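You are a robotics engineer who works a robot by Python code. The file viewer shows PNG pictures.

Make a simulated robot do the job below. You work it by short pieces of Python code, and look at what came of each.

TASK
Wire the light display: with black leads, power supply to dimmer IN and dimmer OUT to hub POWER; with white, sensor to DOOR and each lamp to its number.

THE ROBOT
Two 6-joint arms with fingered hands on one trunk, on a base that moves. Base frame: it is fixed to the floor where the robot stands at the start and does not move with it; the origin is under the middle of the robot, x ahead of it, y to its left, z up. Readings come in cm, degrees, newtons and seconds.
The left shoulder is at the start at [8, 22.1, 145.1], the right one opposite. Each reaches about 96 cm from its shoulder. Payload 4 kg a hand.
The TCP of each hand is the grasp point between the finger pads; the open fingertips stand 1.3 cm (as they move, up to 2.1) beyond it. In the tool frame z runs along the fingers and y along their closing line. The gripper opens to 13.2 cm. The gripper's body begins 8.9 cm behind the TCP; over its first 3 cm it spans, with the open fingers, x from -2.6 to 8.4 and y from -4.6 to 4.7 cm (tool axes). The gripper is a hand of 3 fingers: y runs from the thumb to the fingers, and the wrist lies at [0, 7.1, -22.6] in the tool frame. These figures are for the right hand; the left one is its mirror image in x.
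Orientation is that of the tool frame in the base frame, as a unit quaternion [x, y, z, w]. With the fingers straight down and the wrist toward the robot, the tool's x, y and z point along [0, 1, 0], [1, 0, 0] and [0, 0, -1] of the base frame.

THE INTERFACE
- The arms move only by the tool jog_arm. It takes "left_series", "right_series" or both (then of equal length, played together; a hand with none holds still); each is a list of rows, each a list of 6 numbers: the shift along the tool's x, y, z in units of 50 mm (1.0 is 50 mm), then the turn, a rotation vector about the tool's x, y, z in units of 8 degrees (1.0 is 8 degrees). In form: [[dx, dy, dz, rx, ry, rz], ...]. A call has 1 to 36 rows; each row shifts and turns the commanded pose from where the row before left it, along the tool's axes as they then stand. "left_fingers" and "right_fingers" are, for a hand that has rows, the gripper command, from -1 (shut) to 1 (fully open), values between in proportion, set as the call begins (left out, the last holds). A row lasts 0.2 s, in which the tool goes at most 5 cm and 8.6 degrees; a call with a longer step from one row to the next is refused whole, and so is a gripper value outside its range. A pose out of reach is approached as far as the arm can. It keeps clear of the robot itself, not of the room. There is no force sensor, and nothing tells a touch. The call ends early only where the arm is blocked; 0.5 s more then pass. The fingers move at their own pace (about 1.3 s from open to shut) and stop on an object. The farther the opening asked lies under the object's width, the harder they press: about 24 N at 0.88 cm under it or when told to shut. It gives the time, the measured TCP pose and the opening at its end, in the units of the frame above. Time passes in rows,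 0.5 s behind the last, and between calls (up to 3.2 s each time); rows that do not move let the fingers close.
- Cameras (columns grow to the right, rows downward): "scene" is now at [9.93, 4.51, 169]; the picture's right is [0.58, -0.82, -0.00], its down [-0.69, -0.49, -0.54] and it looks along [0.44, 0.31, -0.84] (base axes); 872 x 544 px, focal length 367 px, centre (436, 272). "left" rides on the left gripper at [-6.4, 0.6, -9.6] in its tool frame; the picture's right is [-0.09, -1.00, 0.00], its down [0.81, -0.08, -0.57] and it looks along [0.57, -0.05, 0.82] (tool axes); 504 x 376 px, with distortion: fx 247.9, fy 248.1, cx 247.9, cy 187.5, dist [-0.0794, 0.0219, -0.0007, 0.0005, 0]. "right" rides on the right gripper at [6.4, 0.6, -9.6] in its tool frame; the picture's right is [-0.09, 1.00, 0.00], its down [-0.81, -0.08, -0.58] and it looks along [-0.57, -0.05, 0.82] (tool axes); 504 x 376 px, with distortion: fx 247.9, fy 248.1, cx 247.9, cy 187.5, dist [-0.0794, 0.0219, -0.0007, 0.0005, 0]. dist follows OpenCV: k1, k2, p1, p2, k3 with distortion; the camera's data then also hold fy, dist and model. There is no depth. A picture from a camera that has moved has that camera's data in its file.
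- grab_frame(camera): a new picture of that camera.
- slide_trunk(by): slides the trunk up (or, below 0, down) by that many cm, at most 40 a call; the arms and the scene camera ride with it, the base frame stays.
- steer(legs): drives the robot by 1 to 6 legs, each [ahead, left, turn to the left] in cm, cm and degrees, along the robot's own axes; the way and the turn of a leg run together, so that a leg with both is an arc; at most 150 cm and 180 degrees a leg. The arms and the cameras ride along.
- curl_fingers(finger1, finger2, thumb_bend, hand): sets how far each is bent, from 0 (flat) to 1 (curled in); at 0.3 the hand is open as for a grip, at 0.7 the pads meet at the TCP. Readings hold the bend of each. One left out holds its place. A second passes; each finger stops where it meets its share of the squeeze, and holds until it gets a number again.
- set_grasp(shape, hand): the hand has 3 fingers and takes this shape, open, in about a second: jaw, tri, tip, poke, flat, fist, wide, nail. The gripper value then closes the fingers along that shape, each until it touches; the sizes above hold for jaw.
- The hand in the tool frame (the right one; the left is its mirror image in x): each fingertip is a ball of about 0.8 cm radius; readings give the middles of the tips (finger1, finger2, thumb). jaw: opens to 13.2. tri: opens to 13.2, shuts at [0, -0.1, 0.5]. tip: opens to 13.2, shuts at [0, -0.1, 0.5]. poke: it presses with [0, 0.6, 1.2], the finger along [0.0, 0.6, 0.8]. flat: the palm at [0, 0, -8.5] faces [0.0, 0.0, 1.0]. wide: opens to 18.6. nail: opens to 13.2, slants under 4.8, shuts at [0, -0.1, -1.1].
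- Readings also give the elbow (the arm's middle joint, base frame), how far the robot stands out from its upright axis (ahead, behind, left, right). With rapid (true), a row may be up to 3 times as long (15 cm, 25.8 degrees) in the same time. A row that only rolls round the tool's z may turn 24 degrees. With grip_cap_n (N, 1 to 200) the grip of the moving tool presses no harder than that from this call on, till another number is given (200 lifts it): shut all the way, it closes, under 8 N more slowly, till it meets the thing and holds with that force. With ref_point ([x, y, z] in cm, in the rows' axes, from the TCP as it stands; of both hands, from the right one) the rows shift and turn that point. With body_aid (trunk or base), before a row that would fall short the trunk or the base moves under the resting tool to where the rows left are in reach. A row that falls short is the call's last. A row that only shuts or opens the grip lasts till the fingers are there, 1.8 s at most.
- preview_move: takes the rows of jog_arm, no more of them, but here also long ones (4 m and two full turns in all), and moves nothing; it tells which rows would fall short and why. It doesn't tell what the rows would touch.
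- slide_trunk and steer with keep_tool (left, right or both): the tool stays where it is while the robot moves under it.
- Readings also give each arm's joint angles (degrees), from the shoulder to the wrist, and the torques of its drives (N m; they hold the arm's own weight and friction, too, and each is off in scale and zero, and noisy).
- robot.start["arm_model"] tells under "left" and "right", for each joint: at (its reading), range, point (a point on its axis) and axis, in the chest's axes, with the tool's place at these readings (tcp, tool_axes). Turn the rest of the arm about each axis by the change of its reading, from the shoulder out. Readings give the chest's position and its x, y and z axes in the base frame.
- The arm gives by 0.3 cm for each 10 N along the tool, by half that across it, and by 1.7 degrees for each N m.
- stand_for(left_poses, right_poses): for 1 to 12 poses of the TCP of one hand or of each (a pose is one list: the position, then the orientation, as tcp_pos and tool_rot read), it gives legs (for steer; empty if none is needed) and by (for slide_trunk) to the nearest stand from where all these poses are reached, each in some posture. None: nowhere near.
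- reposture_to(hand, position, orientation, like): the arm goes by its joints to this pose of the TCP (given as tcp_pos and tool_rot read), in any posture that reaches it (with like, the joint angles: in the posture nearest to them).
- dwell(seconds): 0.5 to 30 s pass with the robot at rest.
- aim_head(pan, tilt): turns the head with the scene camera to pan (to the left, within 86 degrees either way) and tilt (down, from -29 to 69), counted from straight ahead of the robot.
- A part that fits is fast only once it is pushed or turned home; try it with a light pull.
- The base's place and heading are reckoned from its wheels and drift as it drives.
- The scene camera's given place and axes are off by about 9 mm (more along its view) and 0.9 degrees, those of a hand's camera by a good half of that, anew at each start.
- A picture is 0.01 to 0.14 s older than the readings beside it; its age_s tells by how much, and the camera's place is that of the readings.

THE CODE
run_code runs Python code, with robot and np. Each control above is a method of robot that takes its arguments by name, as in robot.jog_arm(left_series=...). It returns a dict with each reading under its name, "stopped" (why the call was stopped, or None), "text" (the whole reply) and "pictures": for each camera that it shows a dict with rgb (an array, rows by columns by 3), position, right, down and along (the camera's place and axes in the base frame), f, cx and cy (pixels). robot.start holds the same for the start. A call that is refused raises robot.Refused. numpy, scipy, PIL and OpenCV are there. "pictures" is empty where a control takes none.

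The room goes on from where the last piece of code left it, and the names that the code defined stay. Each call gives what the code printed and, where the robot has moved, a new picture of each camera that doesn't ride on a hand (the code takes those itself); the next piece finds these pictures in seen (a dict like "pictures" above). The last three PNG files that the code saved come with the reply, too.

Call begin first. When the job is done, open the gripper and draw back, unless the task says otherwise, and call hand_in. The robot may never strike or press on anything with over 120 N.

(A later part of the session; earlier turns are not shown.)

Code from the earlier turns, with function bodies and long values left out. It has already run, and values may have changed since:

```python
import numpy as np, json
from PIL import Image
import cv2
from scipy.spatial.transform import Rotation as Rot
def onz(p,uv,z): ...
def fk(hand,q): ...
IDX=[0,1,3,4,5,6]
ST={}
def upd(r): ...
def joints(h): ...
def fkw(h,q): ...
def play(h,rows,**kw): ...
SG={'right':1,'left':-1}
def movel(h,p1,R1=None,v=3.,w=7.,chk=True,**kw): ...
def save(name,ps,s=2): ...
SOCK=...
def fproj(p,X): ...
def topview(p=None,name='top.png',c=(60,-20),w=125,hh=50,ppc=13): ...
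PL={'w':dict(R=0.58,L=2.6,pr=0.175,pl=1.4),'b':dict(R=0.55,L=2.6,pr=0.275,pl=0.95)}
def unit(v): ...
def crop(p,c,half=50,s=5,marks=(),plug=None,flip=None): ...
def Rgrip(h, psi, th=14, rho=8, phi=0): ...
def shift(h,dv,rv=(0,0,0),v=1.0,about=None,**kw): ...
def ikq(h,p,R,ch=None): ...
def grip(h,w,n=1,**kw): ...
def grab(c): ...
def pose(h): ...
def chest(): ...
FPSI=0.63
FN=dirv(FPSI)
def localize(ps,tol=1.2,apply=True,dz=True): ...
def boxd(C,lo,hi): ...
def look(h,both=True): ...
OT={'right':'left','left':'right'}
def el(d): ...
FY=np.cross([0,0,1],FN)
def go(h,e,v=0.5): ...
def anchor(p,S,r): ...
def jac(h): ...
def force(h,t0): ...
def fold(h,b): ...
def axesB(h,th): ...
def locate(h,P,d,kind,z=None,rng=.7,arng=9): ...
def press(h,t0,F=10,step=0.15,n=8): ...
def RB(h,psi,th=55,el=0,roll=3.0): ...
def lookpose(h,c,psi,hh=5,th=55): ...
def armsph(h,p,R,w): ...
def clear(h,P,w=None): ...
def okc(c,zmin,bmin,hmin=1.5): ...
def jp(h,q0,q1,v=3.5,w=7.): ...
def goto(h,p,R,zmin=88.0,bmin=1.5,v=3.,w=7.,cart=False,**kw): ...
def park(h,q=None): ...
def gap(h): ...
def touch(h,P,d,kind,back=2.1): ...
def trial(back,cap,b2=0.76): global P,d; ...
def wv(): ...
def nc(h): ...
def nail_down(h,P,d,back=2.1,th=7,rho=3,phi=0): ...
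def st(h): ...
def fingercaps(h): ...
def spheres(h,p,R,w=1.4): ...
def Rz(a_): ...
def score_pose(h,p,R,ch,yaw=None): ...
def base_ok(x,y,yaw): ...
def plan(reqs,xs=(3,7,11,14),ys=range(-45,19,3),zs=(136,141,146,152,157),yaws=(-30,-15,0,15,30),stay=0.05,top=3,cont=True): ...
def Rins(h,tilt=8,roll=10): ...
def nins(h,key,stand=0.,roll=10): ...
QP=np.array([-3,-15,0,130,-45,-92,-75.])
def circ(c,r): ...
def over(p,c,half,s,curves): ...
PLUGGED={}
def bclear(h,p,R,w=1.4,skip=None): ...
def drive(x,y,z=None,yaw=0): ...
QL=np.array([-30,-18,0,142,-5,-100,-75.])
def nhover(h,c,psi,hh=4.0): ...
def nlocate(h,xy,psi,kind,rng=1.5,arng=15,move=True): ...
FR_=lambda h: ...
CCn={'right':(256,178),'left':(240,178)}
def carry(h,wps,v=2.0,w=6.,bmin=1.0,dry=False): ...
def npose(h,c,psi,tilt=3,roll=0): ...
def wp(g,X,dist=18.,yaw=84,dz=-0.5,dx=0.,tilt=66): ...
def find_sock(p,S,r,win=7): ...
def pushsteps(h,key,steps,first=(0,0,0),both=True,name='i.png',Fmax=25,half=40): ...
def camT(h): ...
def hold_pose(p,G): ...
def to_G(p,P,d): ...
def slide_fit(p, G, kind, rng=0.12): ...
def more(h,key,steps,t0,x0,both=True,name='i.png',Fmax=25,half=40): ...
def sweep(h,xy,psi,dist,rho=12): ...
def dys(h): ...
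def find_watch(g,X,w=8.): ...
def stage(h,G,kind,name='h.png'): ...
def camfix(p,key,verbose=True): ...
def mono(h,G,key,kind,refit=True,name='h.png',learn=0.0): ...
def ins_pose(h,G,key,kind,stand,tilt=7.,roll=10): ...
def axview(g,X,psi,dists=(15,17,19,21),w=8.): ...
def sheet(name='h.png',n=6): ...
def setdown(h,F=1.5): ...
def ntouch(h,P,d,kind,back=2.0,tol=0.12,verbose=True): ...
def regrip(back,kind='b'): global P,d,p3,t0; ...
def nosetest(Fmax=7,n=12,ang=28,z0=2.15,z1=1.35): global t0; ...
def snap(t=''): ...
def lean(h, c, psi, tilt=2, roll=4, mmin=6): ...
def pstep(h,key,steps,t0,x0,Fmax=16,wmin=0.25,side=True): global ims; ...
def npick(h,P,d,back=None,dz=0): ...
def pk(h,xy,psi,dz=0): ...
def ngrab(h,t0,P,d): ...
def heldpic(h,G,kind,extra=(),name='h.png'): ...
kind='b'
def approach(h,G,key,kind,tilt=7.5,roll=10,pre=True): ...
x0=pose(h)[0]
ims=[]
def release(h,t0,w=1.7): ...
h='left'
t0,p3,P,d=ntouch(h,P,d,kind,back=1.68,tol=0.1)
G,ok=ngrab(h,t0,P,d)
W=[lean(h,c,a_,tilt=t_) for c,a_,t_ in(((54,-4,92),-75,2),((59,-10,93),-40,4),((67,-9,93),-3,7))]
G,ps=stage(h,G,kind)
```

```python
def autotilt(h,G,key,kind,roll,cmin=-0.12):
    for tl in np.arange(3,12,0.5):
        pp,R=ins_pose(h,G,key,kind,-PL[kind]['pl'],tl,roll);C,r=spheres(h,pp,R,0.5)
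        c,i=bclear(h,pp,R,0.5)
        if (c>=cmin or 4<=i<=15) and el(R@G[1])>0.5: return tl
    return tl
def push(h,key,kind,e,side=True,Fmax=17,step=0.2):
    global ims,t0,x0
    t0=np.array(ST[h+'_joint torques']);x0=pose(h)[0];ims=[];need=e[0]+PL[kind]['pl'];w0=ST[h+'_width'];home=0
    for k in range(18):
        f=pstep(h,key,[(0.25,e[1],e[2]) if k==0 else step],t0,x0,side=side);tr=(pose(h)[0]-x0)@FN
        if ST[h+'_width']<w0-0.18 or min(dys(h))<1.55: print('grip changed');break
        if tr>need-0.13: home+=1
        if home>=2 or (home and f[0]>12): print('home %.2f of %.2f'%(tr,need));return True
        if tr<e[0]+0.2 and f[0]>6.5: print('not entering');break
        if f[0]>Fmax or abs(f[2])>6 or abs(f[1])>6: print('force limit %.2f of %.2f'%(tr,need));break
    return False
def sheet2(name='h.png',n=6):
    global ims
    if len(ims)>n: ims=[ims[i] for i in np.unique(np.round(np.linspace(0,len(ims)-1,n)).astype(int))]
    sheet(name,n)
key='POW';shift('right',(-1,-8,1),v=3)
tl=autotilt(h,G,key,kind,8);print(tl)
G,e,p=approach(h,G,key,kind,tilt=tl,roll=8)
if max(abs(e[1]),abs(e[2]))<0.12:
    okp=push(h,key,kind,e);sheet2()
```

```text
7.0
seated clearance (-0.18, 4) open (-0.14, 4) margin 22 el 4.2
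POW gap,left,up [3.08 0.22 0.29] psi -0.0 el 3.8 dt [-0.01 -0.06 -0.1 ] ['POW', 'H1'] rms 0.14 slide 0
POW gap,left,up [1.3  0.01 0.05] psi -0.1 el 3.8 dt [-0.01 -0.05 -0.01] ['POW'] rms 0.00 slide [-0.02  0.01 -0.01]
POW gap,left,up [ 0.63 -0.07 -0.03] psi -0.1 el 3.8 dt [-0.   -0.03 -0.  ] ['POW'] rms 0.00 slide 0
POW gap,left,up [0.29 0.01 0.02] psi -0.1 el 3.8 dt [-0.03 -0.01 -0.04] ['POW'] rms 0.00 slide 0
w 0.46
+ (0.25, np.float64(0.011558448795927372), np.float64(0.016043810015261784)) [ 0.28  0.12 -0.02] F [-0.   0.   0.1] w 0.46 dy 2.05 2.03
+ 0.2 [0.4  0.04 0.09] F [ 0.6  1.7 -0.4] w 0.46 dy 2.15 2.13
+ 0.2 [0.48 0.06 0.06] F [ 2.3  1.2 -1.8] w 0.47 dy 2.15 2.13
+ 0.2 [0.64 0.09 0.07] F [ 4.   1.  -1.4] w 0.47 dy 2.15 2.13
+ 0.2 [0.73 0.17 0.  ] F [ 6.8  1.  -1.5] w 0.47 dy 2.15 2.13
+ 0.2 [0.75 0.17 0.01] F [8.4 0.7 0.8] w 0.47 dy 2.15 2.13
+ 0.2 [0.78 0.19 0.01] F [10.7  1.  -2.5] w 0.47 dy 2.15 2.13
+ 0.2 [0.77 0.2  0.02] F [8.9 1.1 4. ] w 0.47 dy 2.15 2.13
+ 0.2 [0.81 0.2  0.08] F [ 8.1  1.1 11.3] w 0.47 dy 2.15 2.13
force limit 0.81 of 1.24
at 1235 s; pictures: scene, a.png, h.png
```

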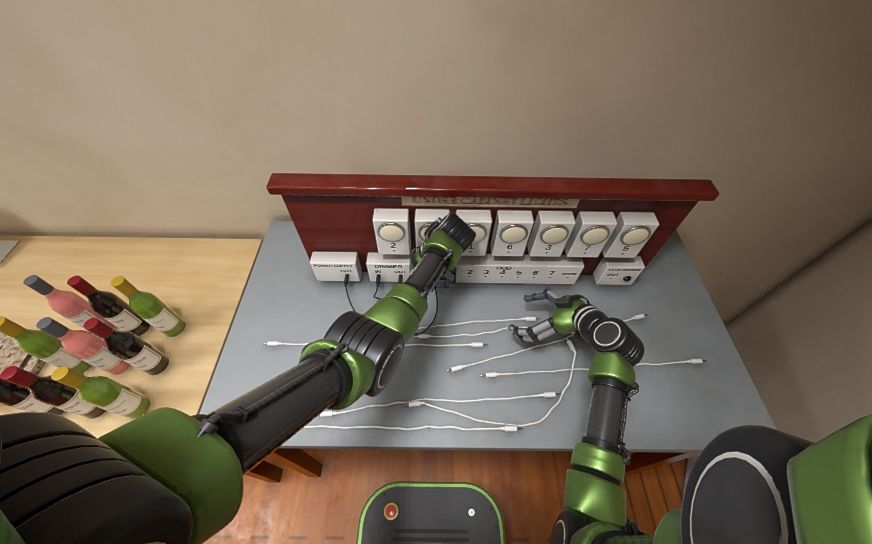

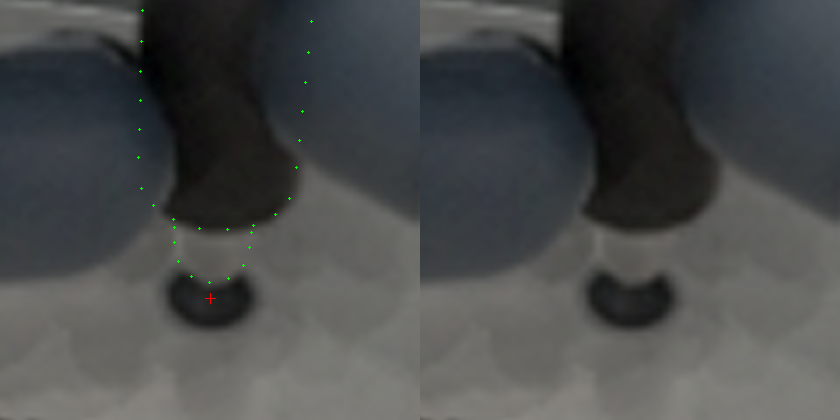

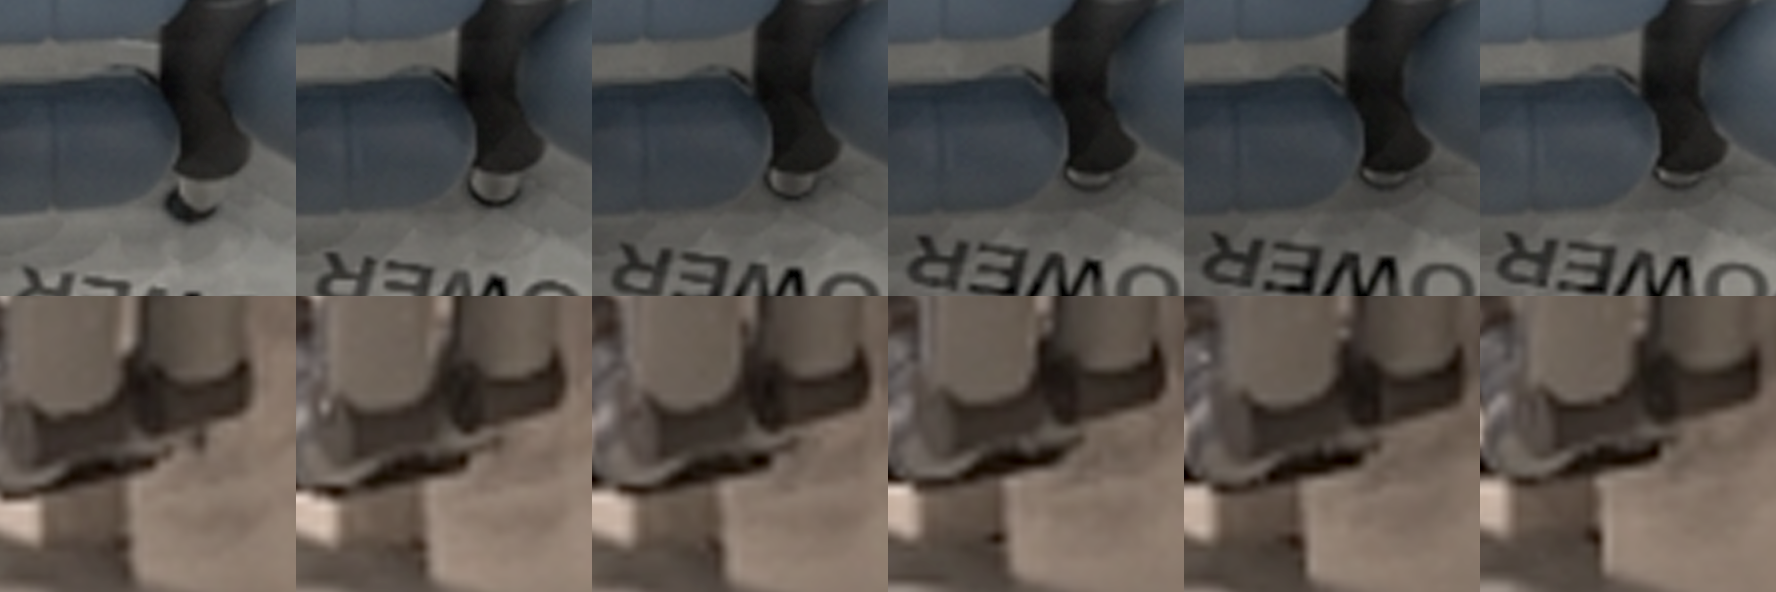

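```python
b=grab('right');Rc_=pose(h)[1];pc_=pose(h)[0]
go(h,(-0.5,0,0),v=0.3);print(force(h,t0).round(1),(pose(h)[0]-x0).round(2))
print(Rot.from_matrix(Rc_@ins_pose(h,G,key,kind,0,tl,8)[1].T).as_rotvec()*57.3)
b2=grab('right')
Image.fromarray(np.hstack([cv2.resize(b['rgb'][::-1,::-1],None,fx=1.8,fy=1.8,interpolation=cv2.INTER_CUBIC),crop(b,pc_+Rc_@[2,0,-14],68,5)[::-1,::-1][:677]])).save('h.png')
```

```text
[ 5.   0.3 12.1] [0.76 0.19 0.07]
[-0.282  0.273 -0.28 ]
at 1236 s; pictures: scene, h.png
```

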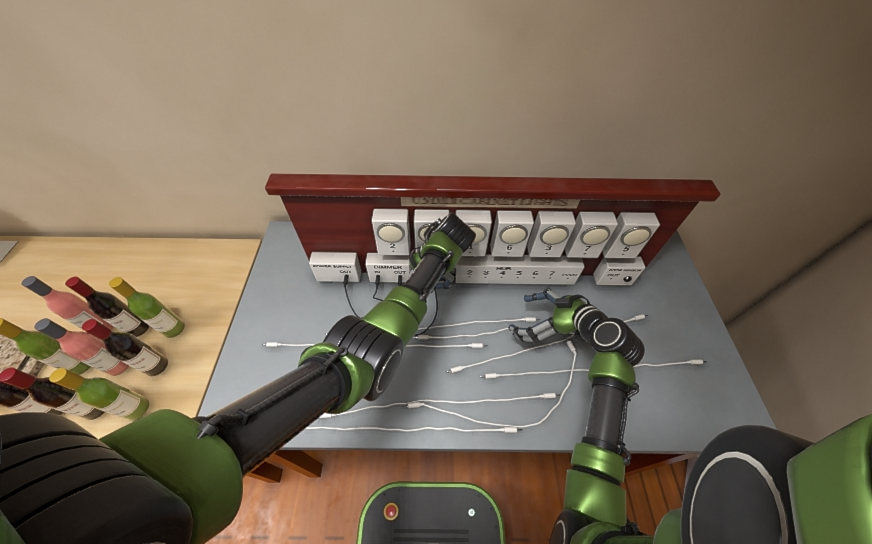

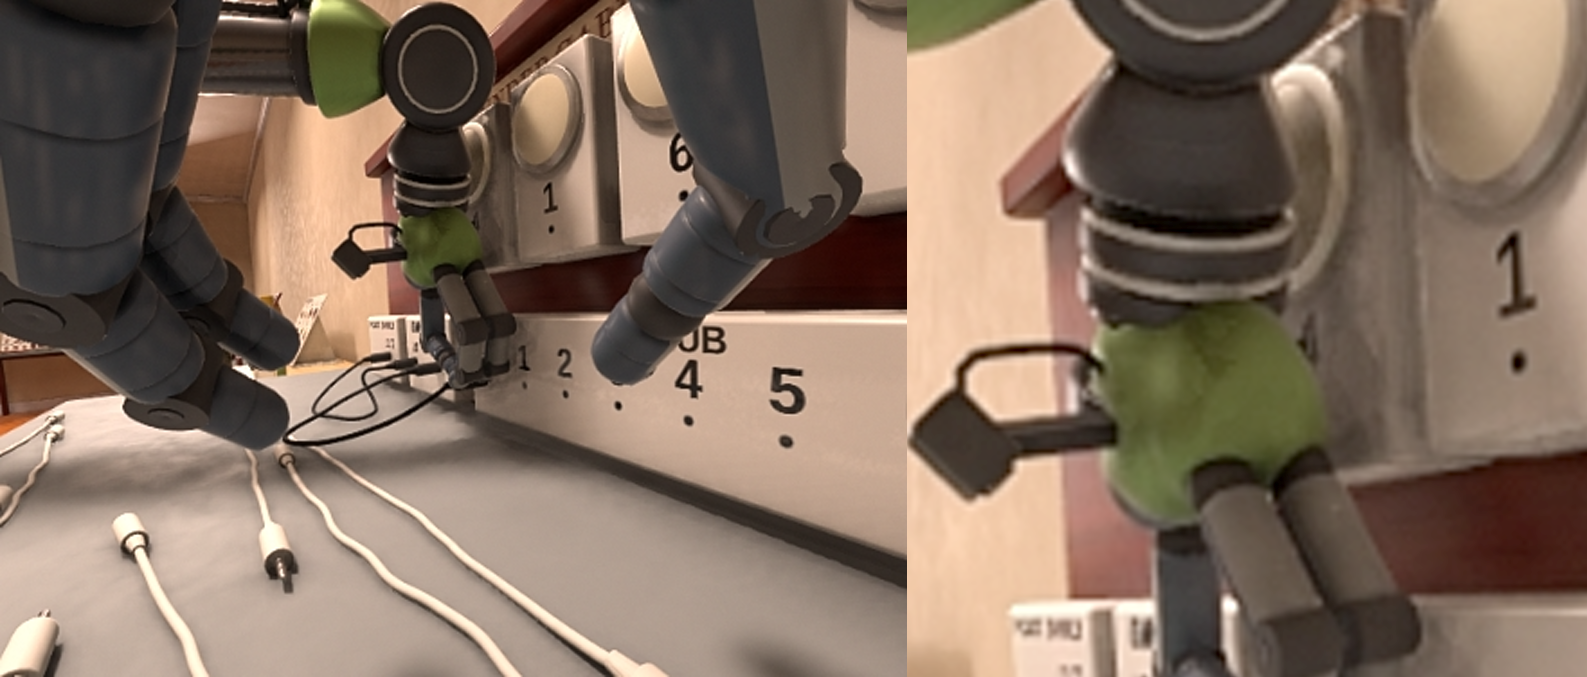

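```python
print(np.array(ST[h+'_joint torques'])-t0,t0,joints(h),chest()[0]);print(ST['text'])
```

```text
[ 5.86 13.5   0.01  3.43 -0.48  1.19 -0.19] [ 0.17 20.12 -1.06  8.14 -0.57 -0.15  0.08] [-25.8  36.9   0.   48.  -31.4 -92.3 -64.9] [ 13.917  -7.206 146.452]
time: 1235.9
left_tcp_pos: [53.37, 57.24, 88.94]
left_tool_rot: [0.907, 0.41, 0.08, 0.042]
left_width: 0.46
left_shape: nail
left_bend: [0.73, 0.74, 0.57]
left_fingertips: [[-1.2, 1.11, -1.13], [1.14, 1.09, -1.13], [0.01, -1.04, -1.34]]
left_joint angles: [-25.8, 36.9, 0.0, 48.0, -31.4, -92.3, -64.9]
left_joint torques: [6.03, 33.62, -1.05, 11.57, -1.05, 1.04, -0.11]
left_elbow: [24.52, 37.82, 118.64]
right_tcp_pos: [62.68, 34.97, 94.36]
right_tool_rot: [0.773, -0.472, -0.362, -0.222]
right_width: 8.07
right_shape: nail
right_bend: [0.46, 0.46, 0.45]
right_fingertips: [[1.18, 4.78, 0.49], [-1.16, 4.85, 0.49], [-0.01, -4.84, 0.39]]
right_joint angles: [20.8, -8.6, 0.0, 104.8, 43.7, -51.0, -170.2]
right_joint torques: [-1.06, 5.98, 0.17, 7.43, 0.54, 0.56, 0.11]
right_elbow: [35.41, -1.26, 108.94]
left joints allow a turn about the tool's z of: [100.0, -50.0]
trunk travel left (down, up): [-71.7, 12.3]
robot x, y, heading: [14.17, 6.64, 52.2]
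stands out: [67.2, 29.0, 31.6, 40.0]
chest position: [14.07, 6.47, 146.44]
chest axes: [[0.6112, 0.7915, 0.0029], [-0.7915, 0.6112, 0.0006], [-0.0013, -0.0027, 1.0]]
head pan, tilt: [0.0, 54.9]
at 1236 s; pictures: none, as the robot has not moved
```

```python
def jac6(h):
    q=joints(h);p0,R0,_=fkw(h,q);J=[]
    for i in IDX:
        q2=q.copy();q2[i]+=0.1;p1,R1,_=fkw(h,q2);J.append(np.r_[(p1-p0)/100,Rot.from_matrix(R1@R0.T).as_rotvec()]/np.radians(0.1))
    return np.array(J)
def wrench(h,t0):
    dt=(np.array(ST[h+'_joint torques'])-t0)[IDX];return np.linalg.solve(jac6(h),dt)
wr=wrench(h,t0);print('wrench',wr.round(2),'height of Fx line %.1f cm, lateral %.1f'%(wr[4]/wr[0]*100,-wr[5]/wr[0]*100))
for k in range(3):
    shift(h,(-0.05,0,0),-1.0*FY,about=SOCK[key]-FN*1.0);print(wrench(h,t0).round(2),force(h,t0).round(1),(pose(h)[0]-x0).round(2),ST[h+'_width'])
Image.fromarray(crop(grab(h),(240,208),37,6)).save('h.png')
```

```text
wrench [37.57 -5.32  0.43  1.2   7.73  0.68] height of Fx line 20.6 cm, lateral -1.8
[17.19 -1.98 -4.67  0.77  0.79  0.04] [13.5  0.5 -2.8] [0.97 0.1  0.11] 0.43
[11.37 -0.73 -2.29  0.38  0.07 -0.12] [10.9  0.3 -1.9] [0.99 0.1  0.12] 0.43
[ 5.67 -0.02 -1.42  0.28 -0.17 -0.13] [ 6.3  0.7 -1.4] [1.   0.11 0.13] 0.44
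at 1238 s; pictures: scene, h.png
```

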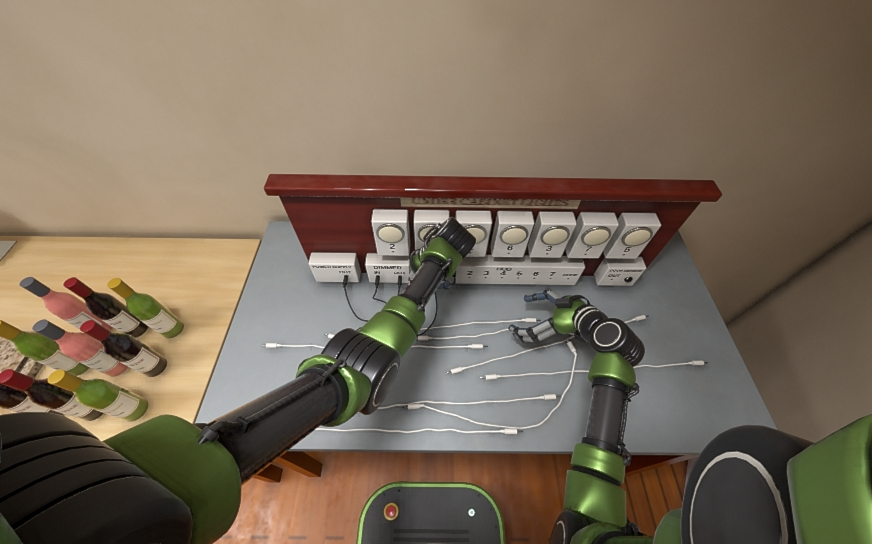

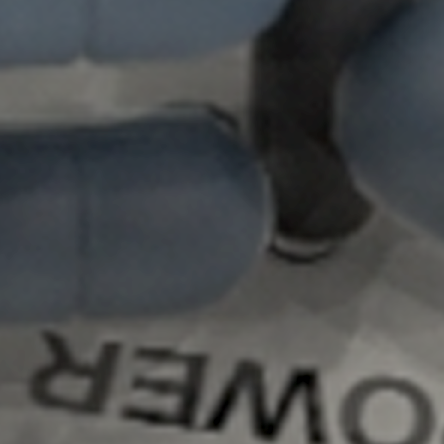

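```python
def wrist_cyl(h,p,R):
    q=ikq(h,p,R);pts=fkw(h,q)[2];w=p+R@np.array([0,7.1,-22.6])
    q2=q.copy();q2[5]+=0.1;ax=unit(Rot.from_matrix(fkw(h,q2)[1]@fkw(h,q)[1].T).as_rotvec());return w,ax
w,ax=wrist_cyl(h,pc_,Rc_);print('contact: wrist',w,'axis',ax,'dist to face',(SOCK['POW']-w)@FN)
for hh,k_,tl_,rl_,G_ in(('right','DIN',7.5,10,(np.array([-1.74,-.33,-.67]),unit(np.array([-1,-.127,.054])))),('right','DOUT',8.7,12,(np.array([-1.66,-.37,-.52]),unit(np.array([-1,-.129,.06]))))):
    pp,R=ins_pose(hh,G_,k_,'b',-0.95,tl_,rl_);q=ikq(hh,pp,R,(np.array([14.2,3.1,146.5]),Rz(0.5)));w=pp+R@np.array([0,7.1,-22.6]);q2=q.copy();q2[5]+=0.1
    print(k_,w,unit(Rot.from_matrix(fk(hh,q2)[1]@fk(hh,q)[1].T).as_rotvec()),(SOCK['POW']-w)@FN)
def pstep(h,key,steps,t0,x0,Fmax=16,wmin=0.25,side=True):
    global ims,WR
    for s_ in steps:
        go(h,(s_,0,0) if np.isscalar(s_) else s_,v=0.25);f=force(h,t0);p=grab(h);WR=wrench(h,t0)
        print('+',np.round(s_,2),(pose(h)[0]-x0).round(2),'F',f.round(1),'Fx %.1f My %.1f'%(WR[0],WR[4]),'w',ST[h+'_width'],'dy %.2f %.2f'%dys(h))
        im=[crop(p,(CCn[h][0],208),37,4)]
        if side: im.append(crop(grab(OT[h]),SOCK[key]-FN,18,8)[::-1,::-1]);im[1]=cv2.resize(im[1],(296,296))
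        ims.append(np.vstack(im))
        if f[0]>Fmax or ST[h+'_width']<wmin or WR[4]>1.3: break
    return f
ims=[];pstep(h,key,[0.2,0.2,0.15,0.15,0.15],t0,x0,Fmax=15);sheet()
```

```text
contact: wrist [ 75.272 -10.455 112.196] axis [-0.396 -0.753 -0.525] dist to face 4.968160869647075
DIN [ 74.972  11.487 112.122] [ 0.495 -0.71   0.5  ] 5.027305324570247
DOUT [ 74.746   4.619 112.291] [ 0.366 -0.792  0.488] 5.329058144063867
+ 0.2 [1.   0.11 0.13] F [ 9.6  0.5 -1.8] Fx 14.8 My 1.2 w 0.43 dy 2.00 1.91
+ 0.2 [1.04 0.09 0.11] F [15.1  0.4 -3.6] Fx 23.1 My 1.7 w 0.44 dy 2.08 1.91
at 1239 s; pictures: scene, h.png
```

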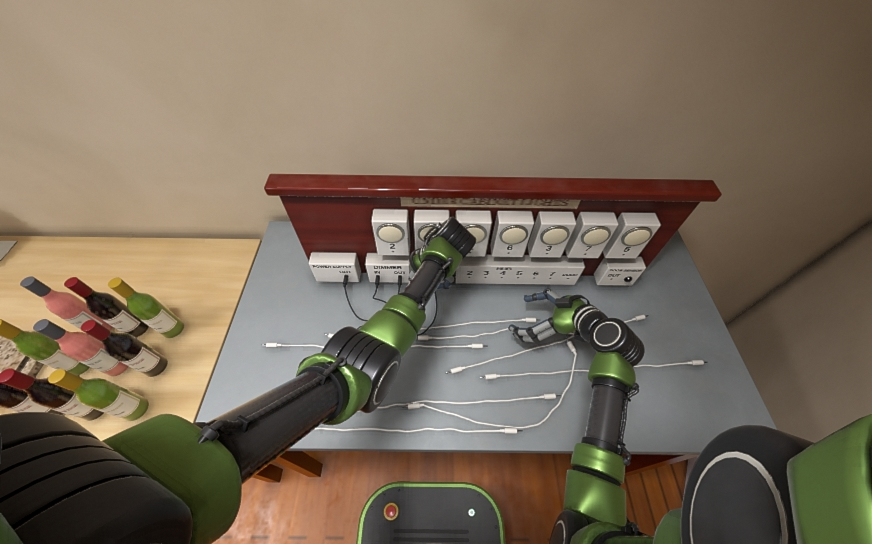

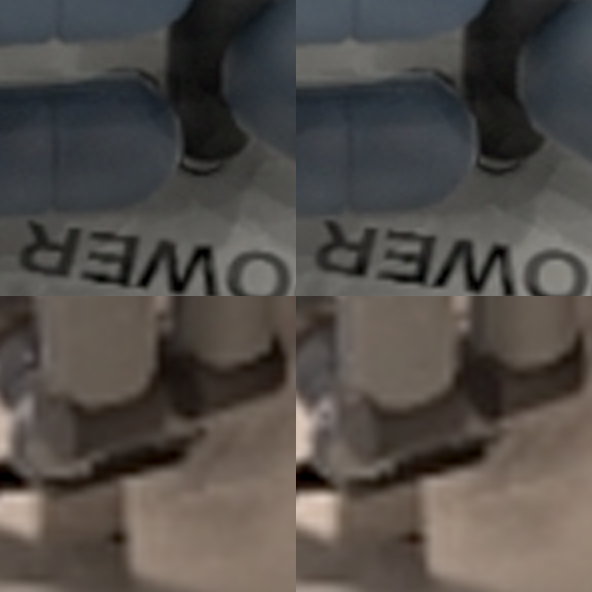

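```python
ims=[];pstep(h,key,[-0.3],t0,x0,Fmax=99)
for k in range(4):
    f=pstep(h,key,[-0.2],t0,x0,Fmax=99)
    if f[0]<1.5: break
sheet()
```

```text
+ -0.3 [1.04 0.09 0.12] F [ 9.2  0.7 -1.6] Fx 9.6 My 0.1 w 0.44 dy 2.08 1.91
+ -0.2 [1.04 0.1  0.12] F [ 4.2  2.1 -2.5] Fx 2.8 My -0.3 w 0.44 dy 2.08 1.91
+ -0.2 [ 1.09 -0.05  0.13] F [-1.5  1.2 -0.8] Fx -1.2 My 0.0 w 0.5 dy 1.92 1.91
at 1241 s; pictures: scene, h.png
```

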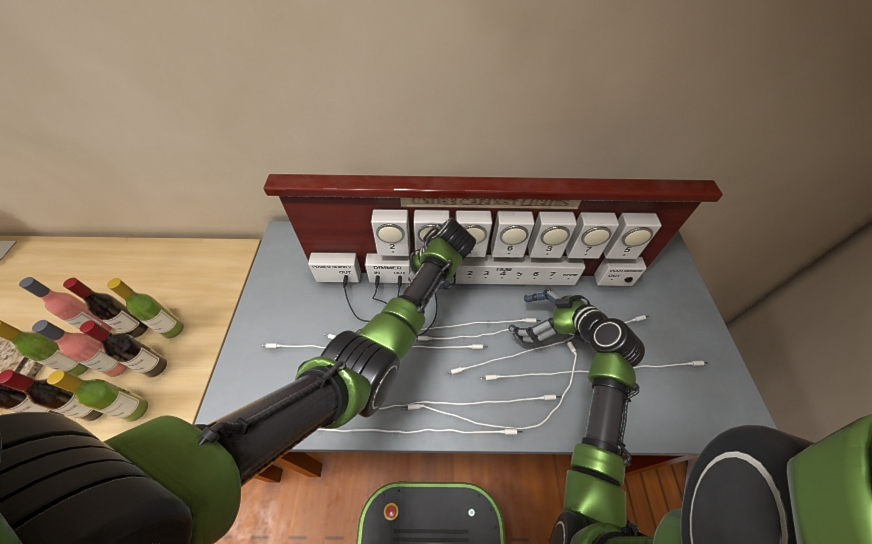

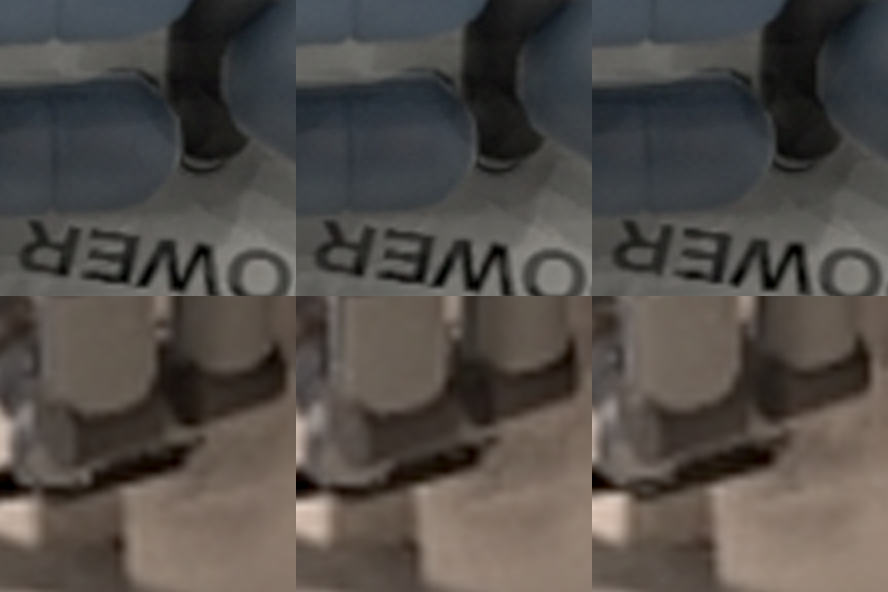

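```python
grip(h,1.6,7,grip_cap_n=5)
def repose(h,key,gp,back=2.1,tilt=9,roll=8,zz=-1.0):
    R=Rgrip(h,FPSI,tilt,roll,5);return SOCK[key]-(gp+back)*FN-R@np.array([0,-0.06,zz]),R
pp,R=repose(h,key,0.4);print(pp-pose(h)[0])
movel(h,pp,R,v=0.2,w=1);upd(robot.dwell(seconds=.5))
p=look(h,False)[0];b=grab('right')
Image.fromarray(np.hstack([crop(p,SOCK[key]-1.4*FN,40,6,plug=(SOCK[key]-0.4*FN,FN,kind)),crop(p,SOCK[key]-1.4*FN,40,6),crop(b,SOCK[key]-1.4*FN,24,10)[::-1,::-1]])).save('h.png')
```

```text
[-0.561 -0.072 -0.236]
at 1245 s; pictures: scene, h.png
```

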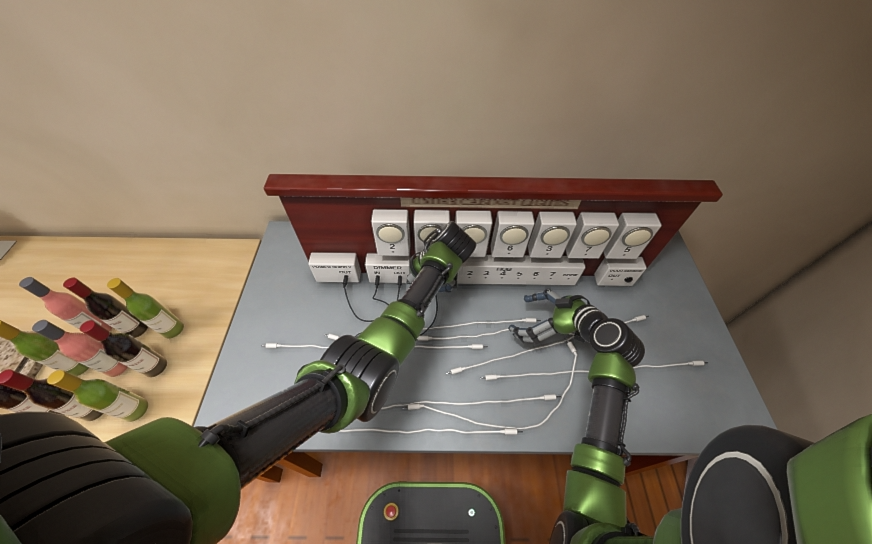

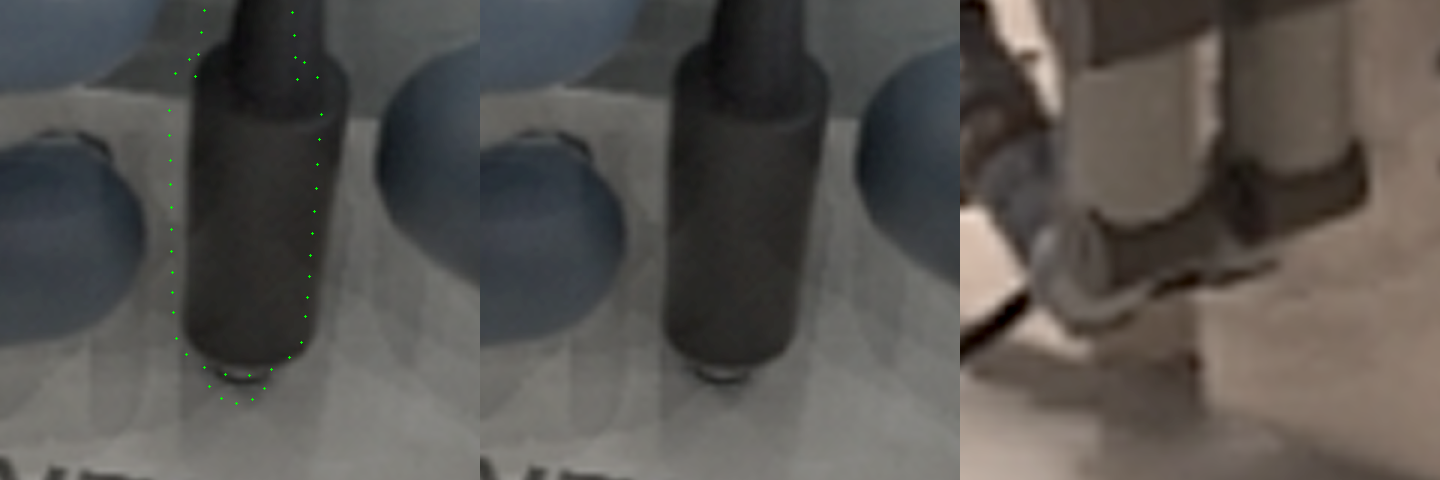

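```python
t0=np.array(ST[h+'_joint torques'])
play(h,[[0]*6]*6,**{h+'_fingers':-1},grip_cap_n=16);x0=pose(h)[0];ims=[];print(ST[h+'_width'],force(h,t0).round(1))
for k in range(8):
    f=pstep(h,key,[0.2],t0,x0)
    if f[0]>15 or WR[4]>1.3 or ST[h+'_width']<0.25 or ((pose(h)[0]-x0)@FN>0.42 and f[0]>11): break
sheet2()
```

```text
0.46 [0.1 0.1 0. ]
+ 0.2 [ 0.05 -0.03 -0.01] F [ 6.5 -0.7 -0.8] Fx 8.8 My 0.5 w 0.46 dy 2.22 2.09
+ 0.2 [ 0.09 -0.03 -0.07] F [ 9.2  0.1 -1.2] Fx 13.4 My 0.9 w 0.47 dy 2.22 2.09
+ 0.2 [0.23 0.06 0.06] F [13.   0.4 -1.2] Fx 17.3 My 1.0 w 0.45 dy 2.22 2.25
+ 0.2 [0.26 0.06 0.06] F [14.3  0.5 -1.6] Fx 19.1 My 1.1 w 0.45 dy 2.22 2.25
+ 0.2 [ 0.61 -0.03 -0.1 ] F [12.   1.  -1.5] Fx 11.4 My -0.1 w 0.45 dy 2.22 2.25
at 1249 s; pictures: scene, h.png
```

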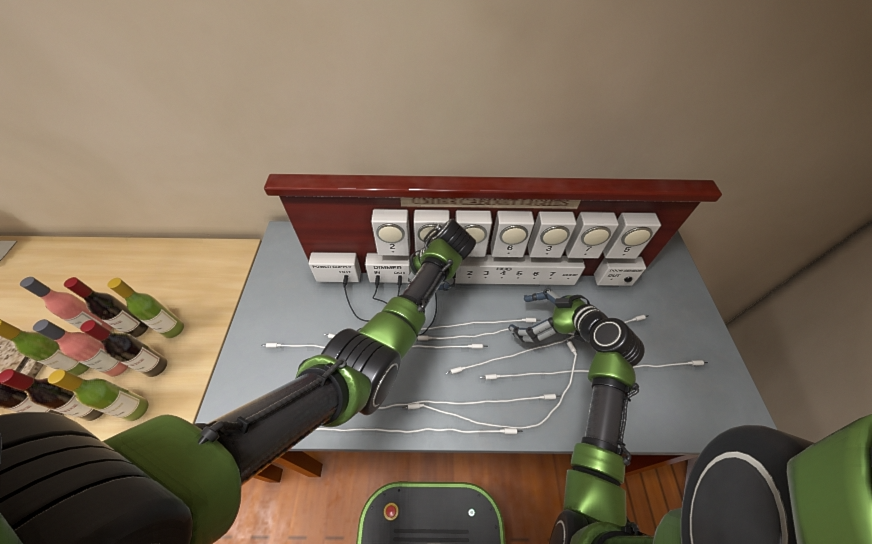

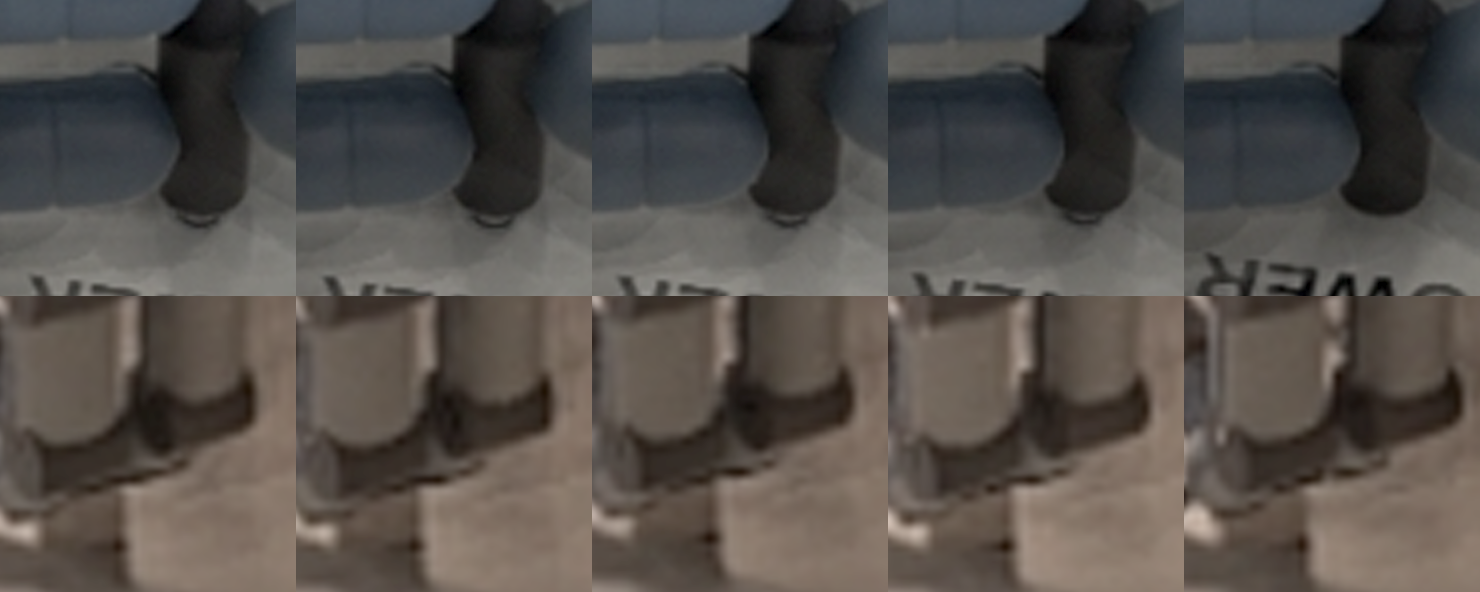

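```python
def inspect_(h,key,kind,name='h.png',side=True):
    shift(h,-3*FN+[0,SG[h]*-0.6,3],v=2);upd(robot.dwell(seconds=.5))
    a=grab(h);L=[crop(a,SOCK[key]-FN,30,7,plug=(SOCK[key],FN,kind))[::-1,::-1],crop(a,SOCK[key]-FN,30,7)[::-1,::-1]]
    if side: L.append(crop(grab(OT[h]),SOCK[key]-FN,30,7)[::-1,::-1])
    Image.fromarray(np.hstack(L)).save(name)
pstep(h,key,[0.1],t0,x0)
release(h,t0);PLUGGED[key]=1
inspect_(h,key,kind)
park('right');park('left');topview()
```

```text
+ 0.1 [ 0.62 -0.05 -0.11] F [14.  -0.7 -2.4] Fx 19.6 My 1.2 w 0.46 dy 2.22 2.25
unloaded [ 2.1  0.8 -0.3]
at 1265 s; pictures: scene, h.png, top.png
```

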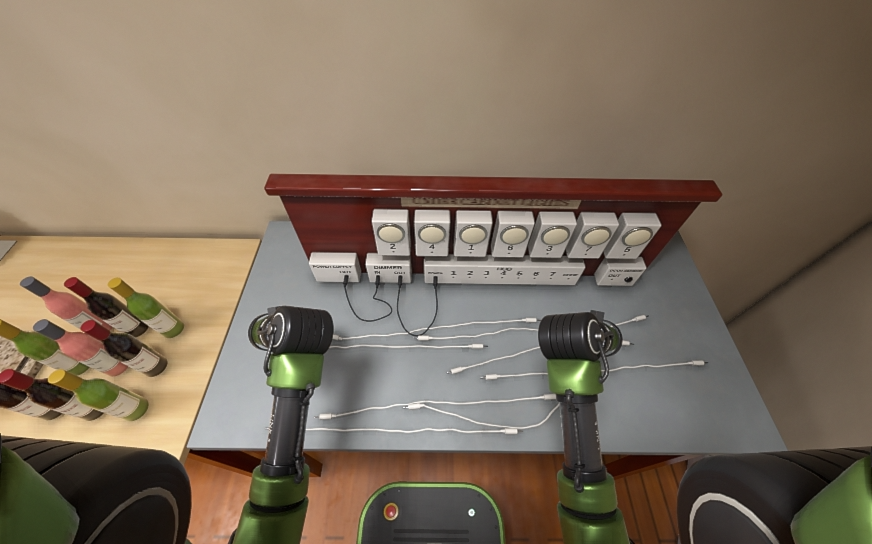

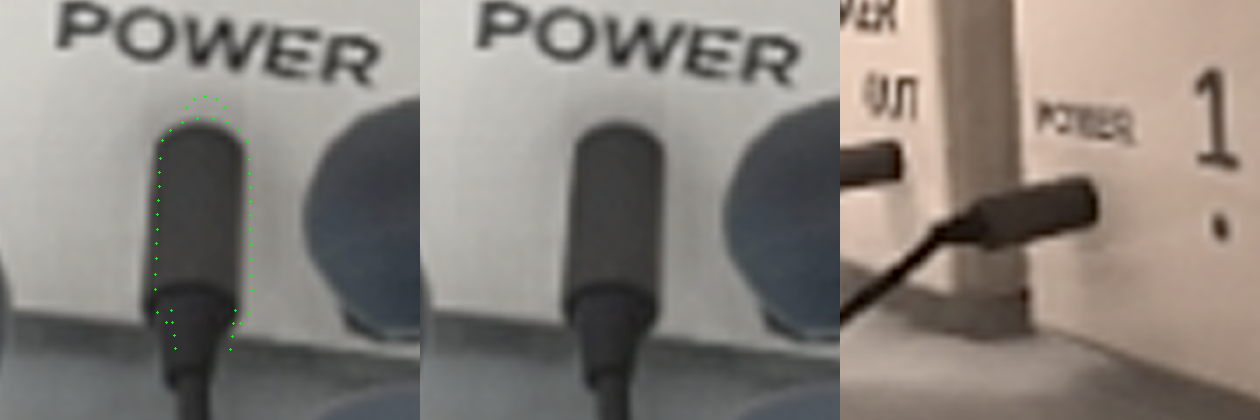

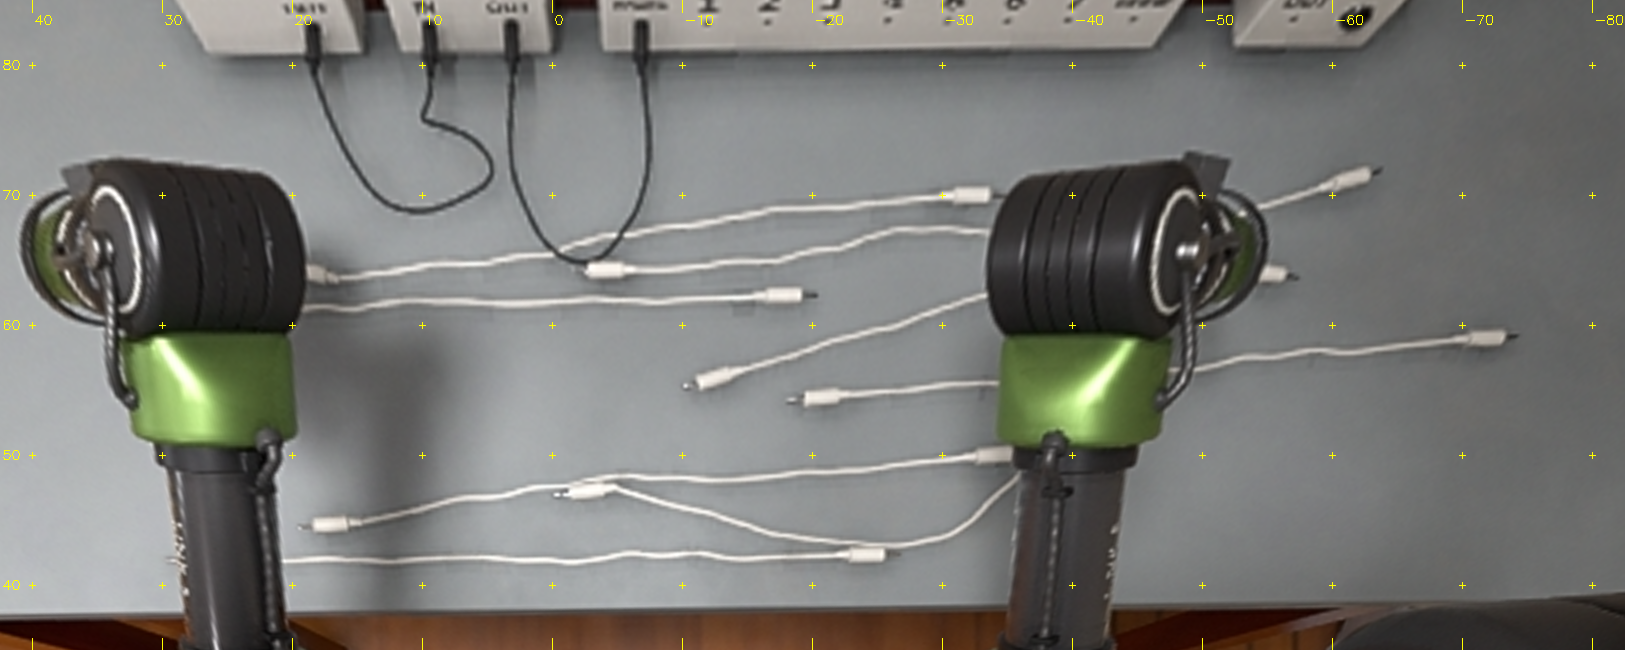

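```python
def wristclear(h,p,R,ch=None):
    w=p+R@np.array([0,7.1,-22.6]);q=ikq(h,p,R,ch);ax=0.5
    if q is not None:
        Rc=chest()[1] if ch is None else ch[1];u=R@np.array([0,0.5,-0.866])
        q2=q.copy();q2[5]+=0.1;ax=abs(unit(Rc@Rot.from_matrix(fk(h,q2)[1]@fk(h,q)[1].T).as_rotvec())@FN)
    r=4.4+1.45*ax;w=w.copy();w[0]+=0.011*(w[1]+25)
    return float(min(boxd(w[None],(80.39,-57.5,98.4),(90,7.6,111.8))[0],boxd(w[None],(82,-68,115),(90,30,120))[0])-r)
def allclear(h,p,R,w=0.5):
    c,i=bclear(h,p,R,w);return round(min(c+0.15,wristclear(h,p,R)-0.4),2),(i if c+0.15<wristclear(h,p,R)-0.4 else 'wrist')
print(wristclear('left',pc_,Rc_))
S_=plan([pk('left',(64,-55),-100),pk('left',(64,-55),-100,4),nins('left','SEN',0),nins('left','SEN',4)],yaws=(-45,-30,-15,0),ys=range(-46,-20,3))
S2=plan([pk('left',(64,-55),-100),pk('left',(64,-55),-100,4),nins('left','DOOR',0),nins('left','DOOR',4)],yaws=(-45,-30,-15,0),ys=range(-46,-20,3))
S3=plan([pk('right',(66,-26),90),pk('right',(66,-26),90,4),nins('right','SEN',0),nins('right','SEN',4)],yaws=(-15,0,15,30),ys=range(-46,0,3))
```

```text
-0.0196412602022491
[ 17.2  11.  -43.  146.  -15. ] [[-25, 11, 82, -17, -60, -149], [-25, 11, 89, -16, -66, -151], [-19, 44, 37, -30, -90, -53], [-21, 35, 53, -29, -98, -55]]
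[ 18.6  14.  -37.  152.  -30. ] [[-19, 6, 78, -24, -54, -136], [-19, 5, 86, -22, -61, -139], [-10, 34, 43, -28, -91, -47], [-12, 27, 55, -28, -96, -47]]
[ 14.5  14.  -40.  146.  -15. ] [[-30, 11, 82, -20, -61, -143], [-30, 11, 89, -19, -68, -146], [-23, 41, 41, -29, -94, -51], [-25, 33, 55, -29, -101, -52]]
[ 16.7   7.  -37.  146.  -15. ] [[-27, 23, 65, -19, -55, -145], [-27, 22, 72, -18, -62, -147], [-12, 45, 34, -31, -86, -58], [-14, 35, 52, -30, -94, -61]]
[ 16.  11. -37. 152. -15.] [[-30, 20, 59, -23, -48, -137], [-30, 18, 68, -21, -55, -141], [-14, 40, 33, -31, -82, -54], [-16, 30, 51, -30, -89, -56]]
[ 20.3   7.  -40.  146.  -15. ] [[-25, 19, 70, -17, -56, -149], [-25, 19, 77, -16, -63, -151], [-10, 41, 42, -31, -88, -62], [-11, 32, 57, -31, -95, -64]]
[ 17.3  14.  -25.  146.    0. ] [[-27, 8, 85, -15, -59, -153], [-27, 8, 92, -14, -66, -155], [5, 25, 68, -29, -82, -94], [5, 18, 79, -29, -84, -97]]
[ 18.4  14.  -22.  157.    0. ] [[-23, 10, 64, -16, -40, -151], [-23, 8, 74, -14, -47, -154], [8, 33, 37, -33, -59, -84], [9, 23, 54, -31, -65, -89]]
[ 20.2  14.  -25.  152.    0. ] [[-27, 9, 73, -17, -49, -149], [-27, 8, 82, -15, -56, -152], [5, 27, 55, -30, -72, -89], [5, 19, 67, -30, -75, -91]]
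at 1265 s; pictures: none, as the robot has not moved
```

```python
def at_stand(h,q,S):
    p,R,pts=fk(h,np.array(q,float));c=np.array(S[:3],float);Rc=Rz(S[3]);p,R,pts=c+Rc@p,Rc@R,pts@Rc.T+c
    C,r=spheres(h,p,R,2.0);C=np.vstack([C]+[pts[3]+(pts[5]-pts[3])*u for u in(0,.25,.5,.75)]);r=np.r_[r,7.5,6,5,5]
    return p.round(1),'y %.1f..%.1f'%((C[:,1]-r).min(),(C[:,1]+r).max()),'xmax %.1f zmin %.1f'%((C[:,0]+r).max(),(C[:,2]-r).min()),'elbow',pts[3].round(0)
S_=(11,-43,146.5,-15)
for q in(QP,QL,[-15,-35,0,142,-20,-95,-75],[-10,-45,0,142,-20,-80,-75],[-20,-40,0,140,-10,-70,-75]):
    print(np.array(q,int),at_stand('right',q,S_))
print(at_stand('left',QP,S_))
s=grab('scene');print([onz(s,np.array(u,float),0).round(0) for u in((745,325),(800,283),(860,238))]);save('h.png',[s['rgb'][150:500,560:]],s=2.5)
```

```text
[ -3 -15   0 130 -45 -92 -75] (array([ 47.1, -83.1, 101.5]), 'y -88.6..-57.6', 'xmax 50.0 zmin 101.0', 'elbow', array([  7., -65., 109.]))
[ -30  -18    0  142   -5 -100  -75] (array([ 43.6, -51. , 106.2]), 'y -75.9..-47.6', 'xmax 44.7 zmin 102.2', 'elbow', array([  5., -68., 110.]))
[-15 -35   0 142 -20 -95 -75] (array([ 35.4, -65.6,  97.6]), 'y -73.9..-58.8', 'xmax 37.5 zmin 97.2', 'elbow', array([ -6., -66., 114.]))
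[-10 -45   0 142 -20 -80 -75] (array([ 32.1, -67. ,  95.9]), 'y -75.3..-56.8', 'xmax 34.0 zmin 95.4', 'elbow', array([-11., -64., 117.]))
[-20 -40   0 140 -10 -70 -75] (array([ 38.4, -58.8,  98.7]), 'y -75.7..-54.9', 'xmax 39.3 zmin 97.8', 'elbow', array([ -9., -68., 115.]))
(array([ 62.3, -26.3, 101.5]), 'y -36.5..-14.3', 'xmax 63.3 zmin 101.0', 'elbow', array([ 18., -22., 109.]))
[array([ 116., -169.,    0.]), array([ 143., -213.,    0.]), array([ 178., -270.,    0.])]
at 1265 s; pictures: h.png
```

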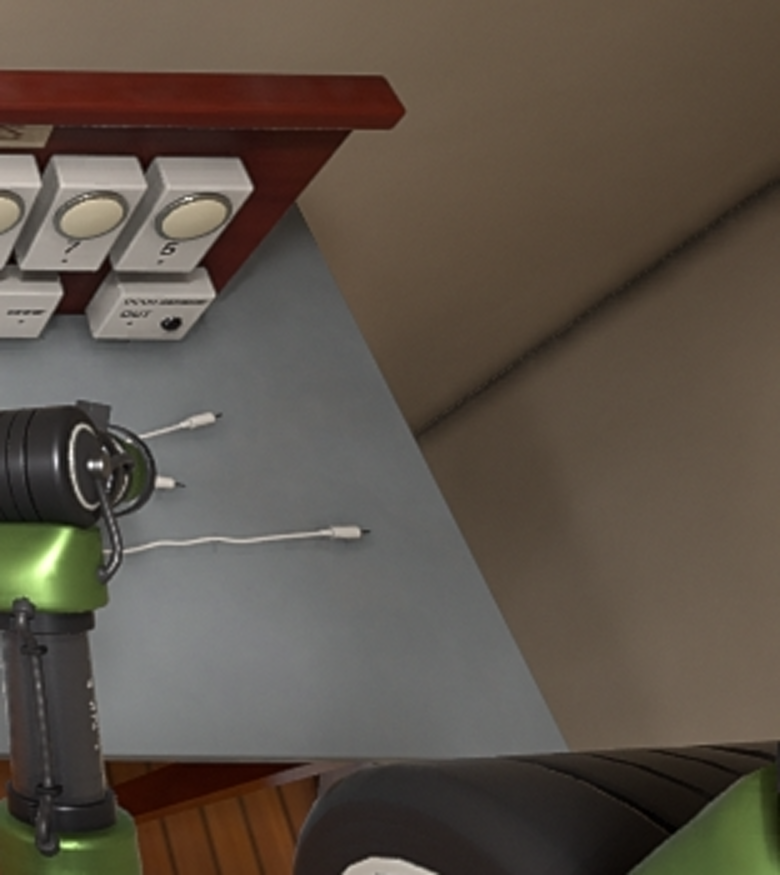

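```python
upd(robot.aim_head(pan=-75,tilt=35));s=grab('scene')
im=s['rgb'].copy()
for X in range(-60,121,20):
    for Y in range(-200,-59,20):
        v=np.array([X,Y,0.])-s['position']
        if v@s['along']>20:
            u=fproj(s,np.array([X,Y,0.]))[0]
            if 0<u[0]<872 and 0<u[1]<544: cv2.drawMarker(im,(int(u[0]),int(u[1])),(0,255,255),0,5);cv2.putText(im,'%d,%d'%(X,Y),(int(u[0])+2,int(u[1])-2),0,0.27,(255,255,0),1) if (X//20+Y//20)%2==0 else None
save('h.png',[im],s=1.7)
upd(robot.aim_head(pan=0,tilt=55))
```

```text
at 1269 s; pictures: scene, h.png
```

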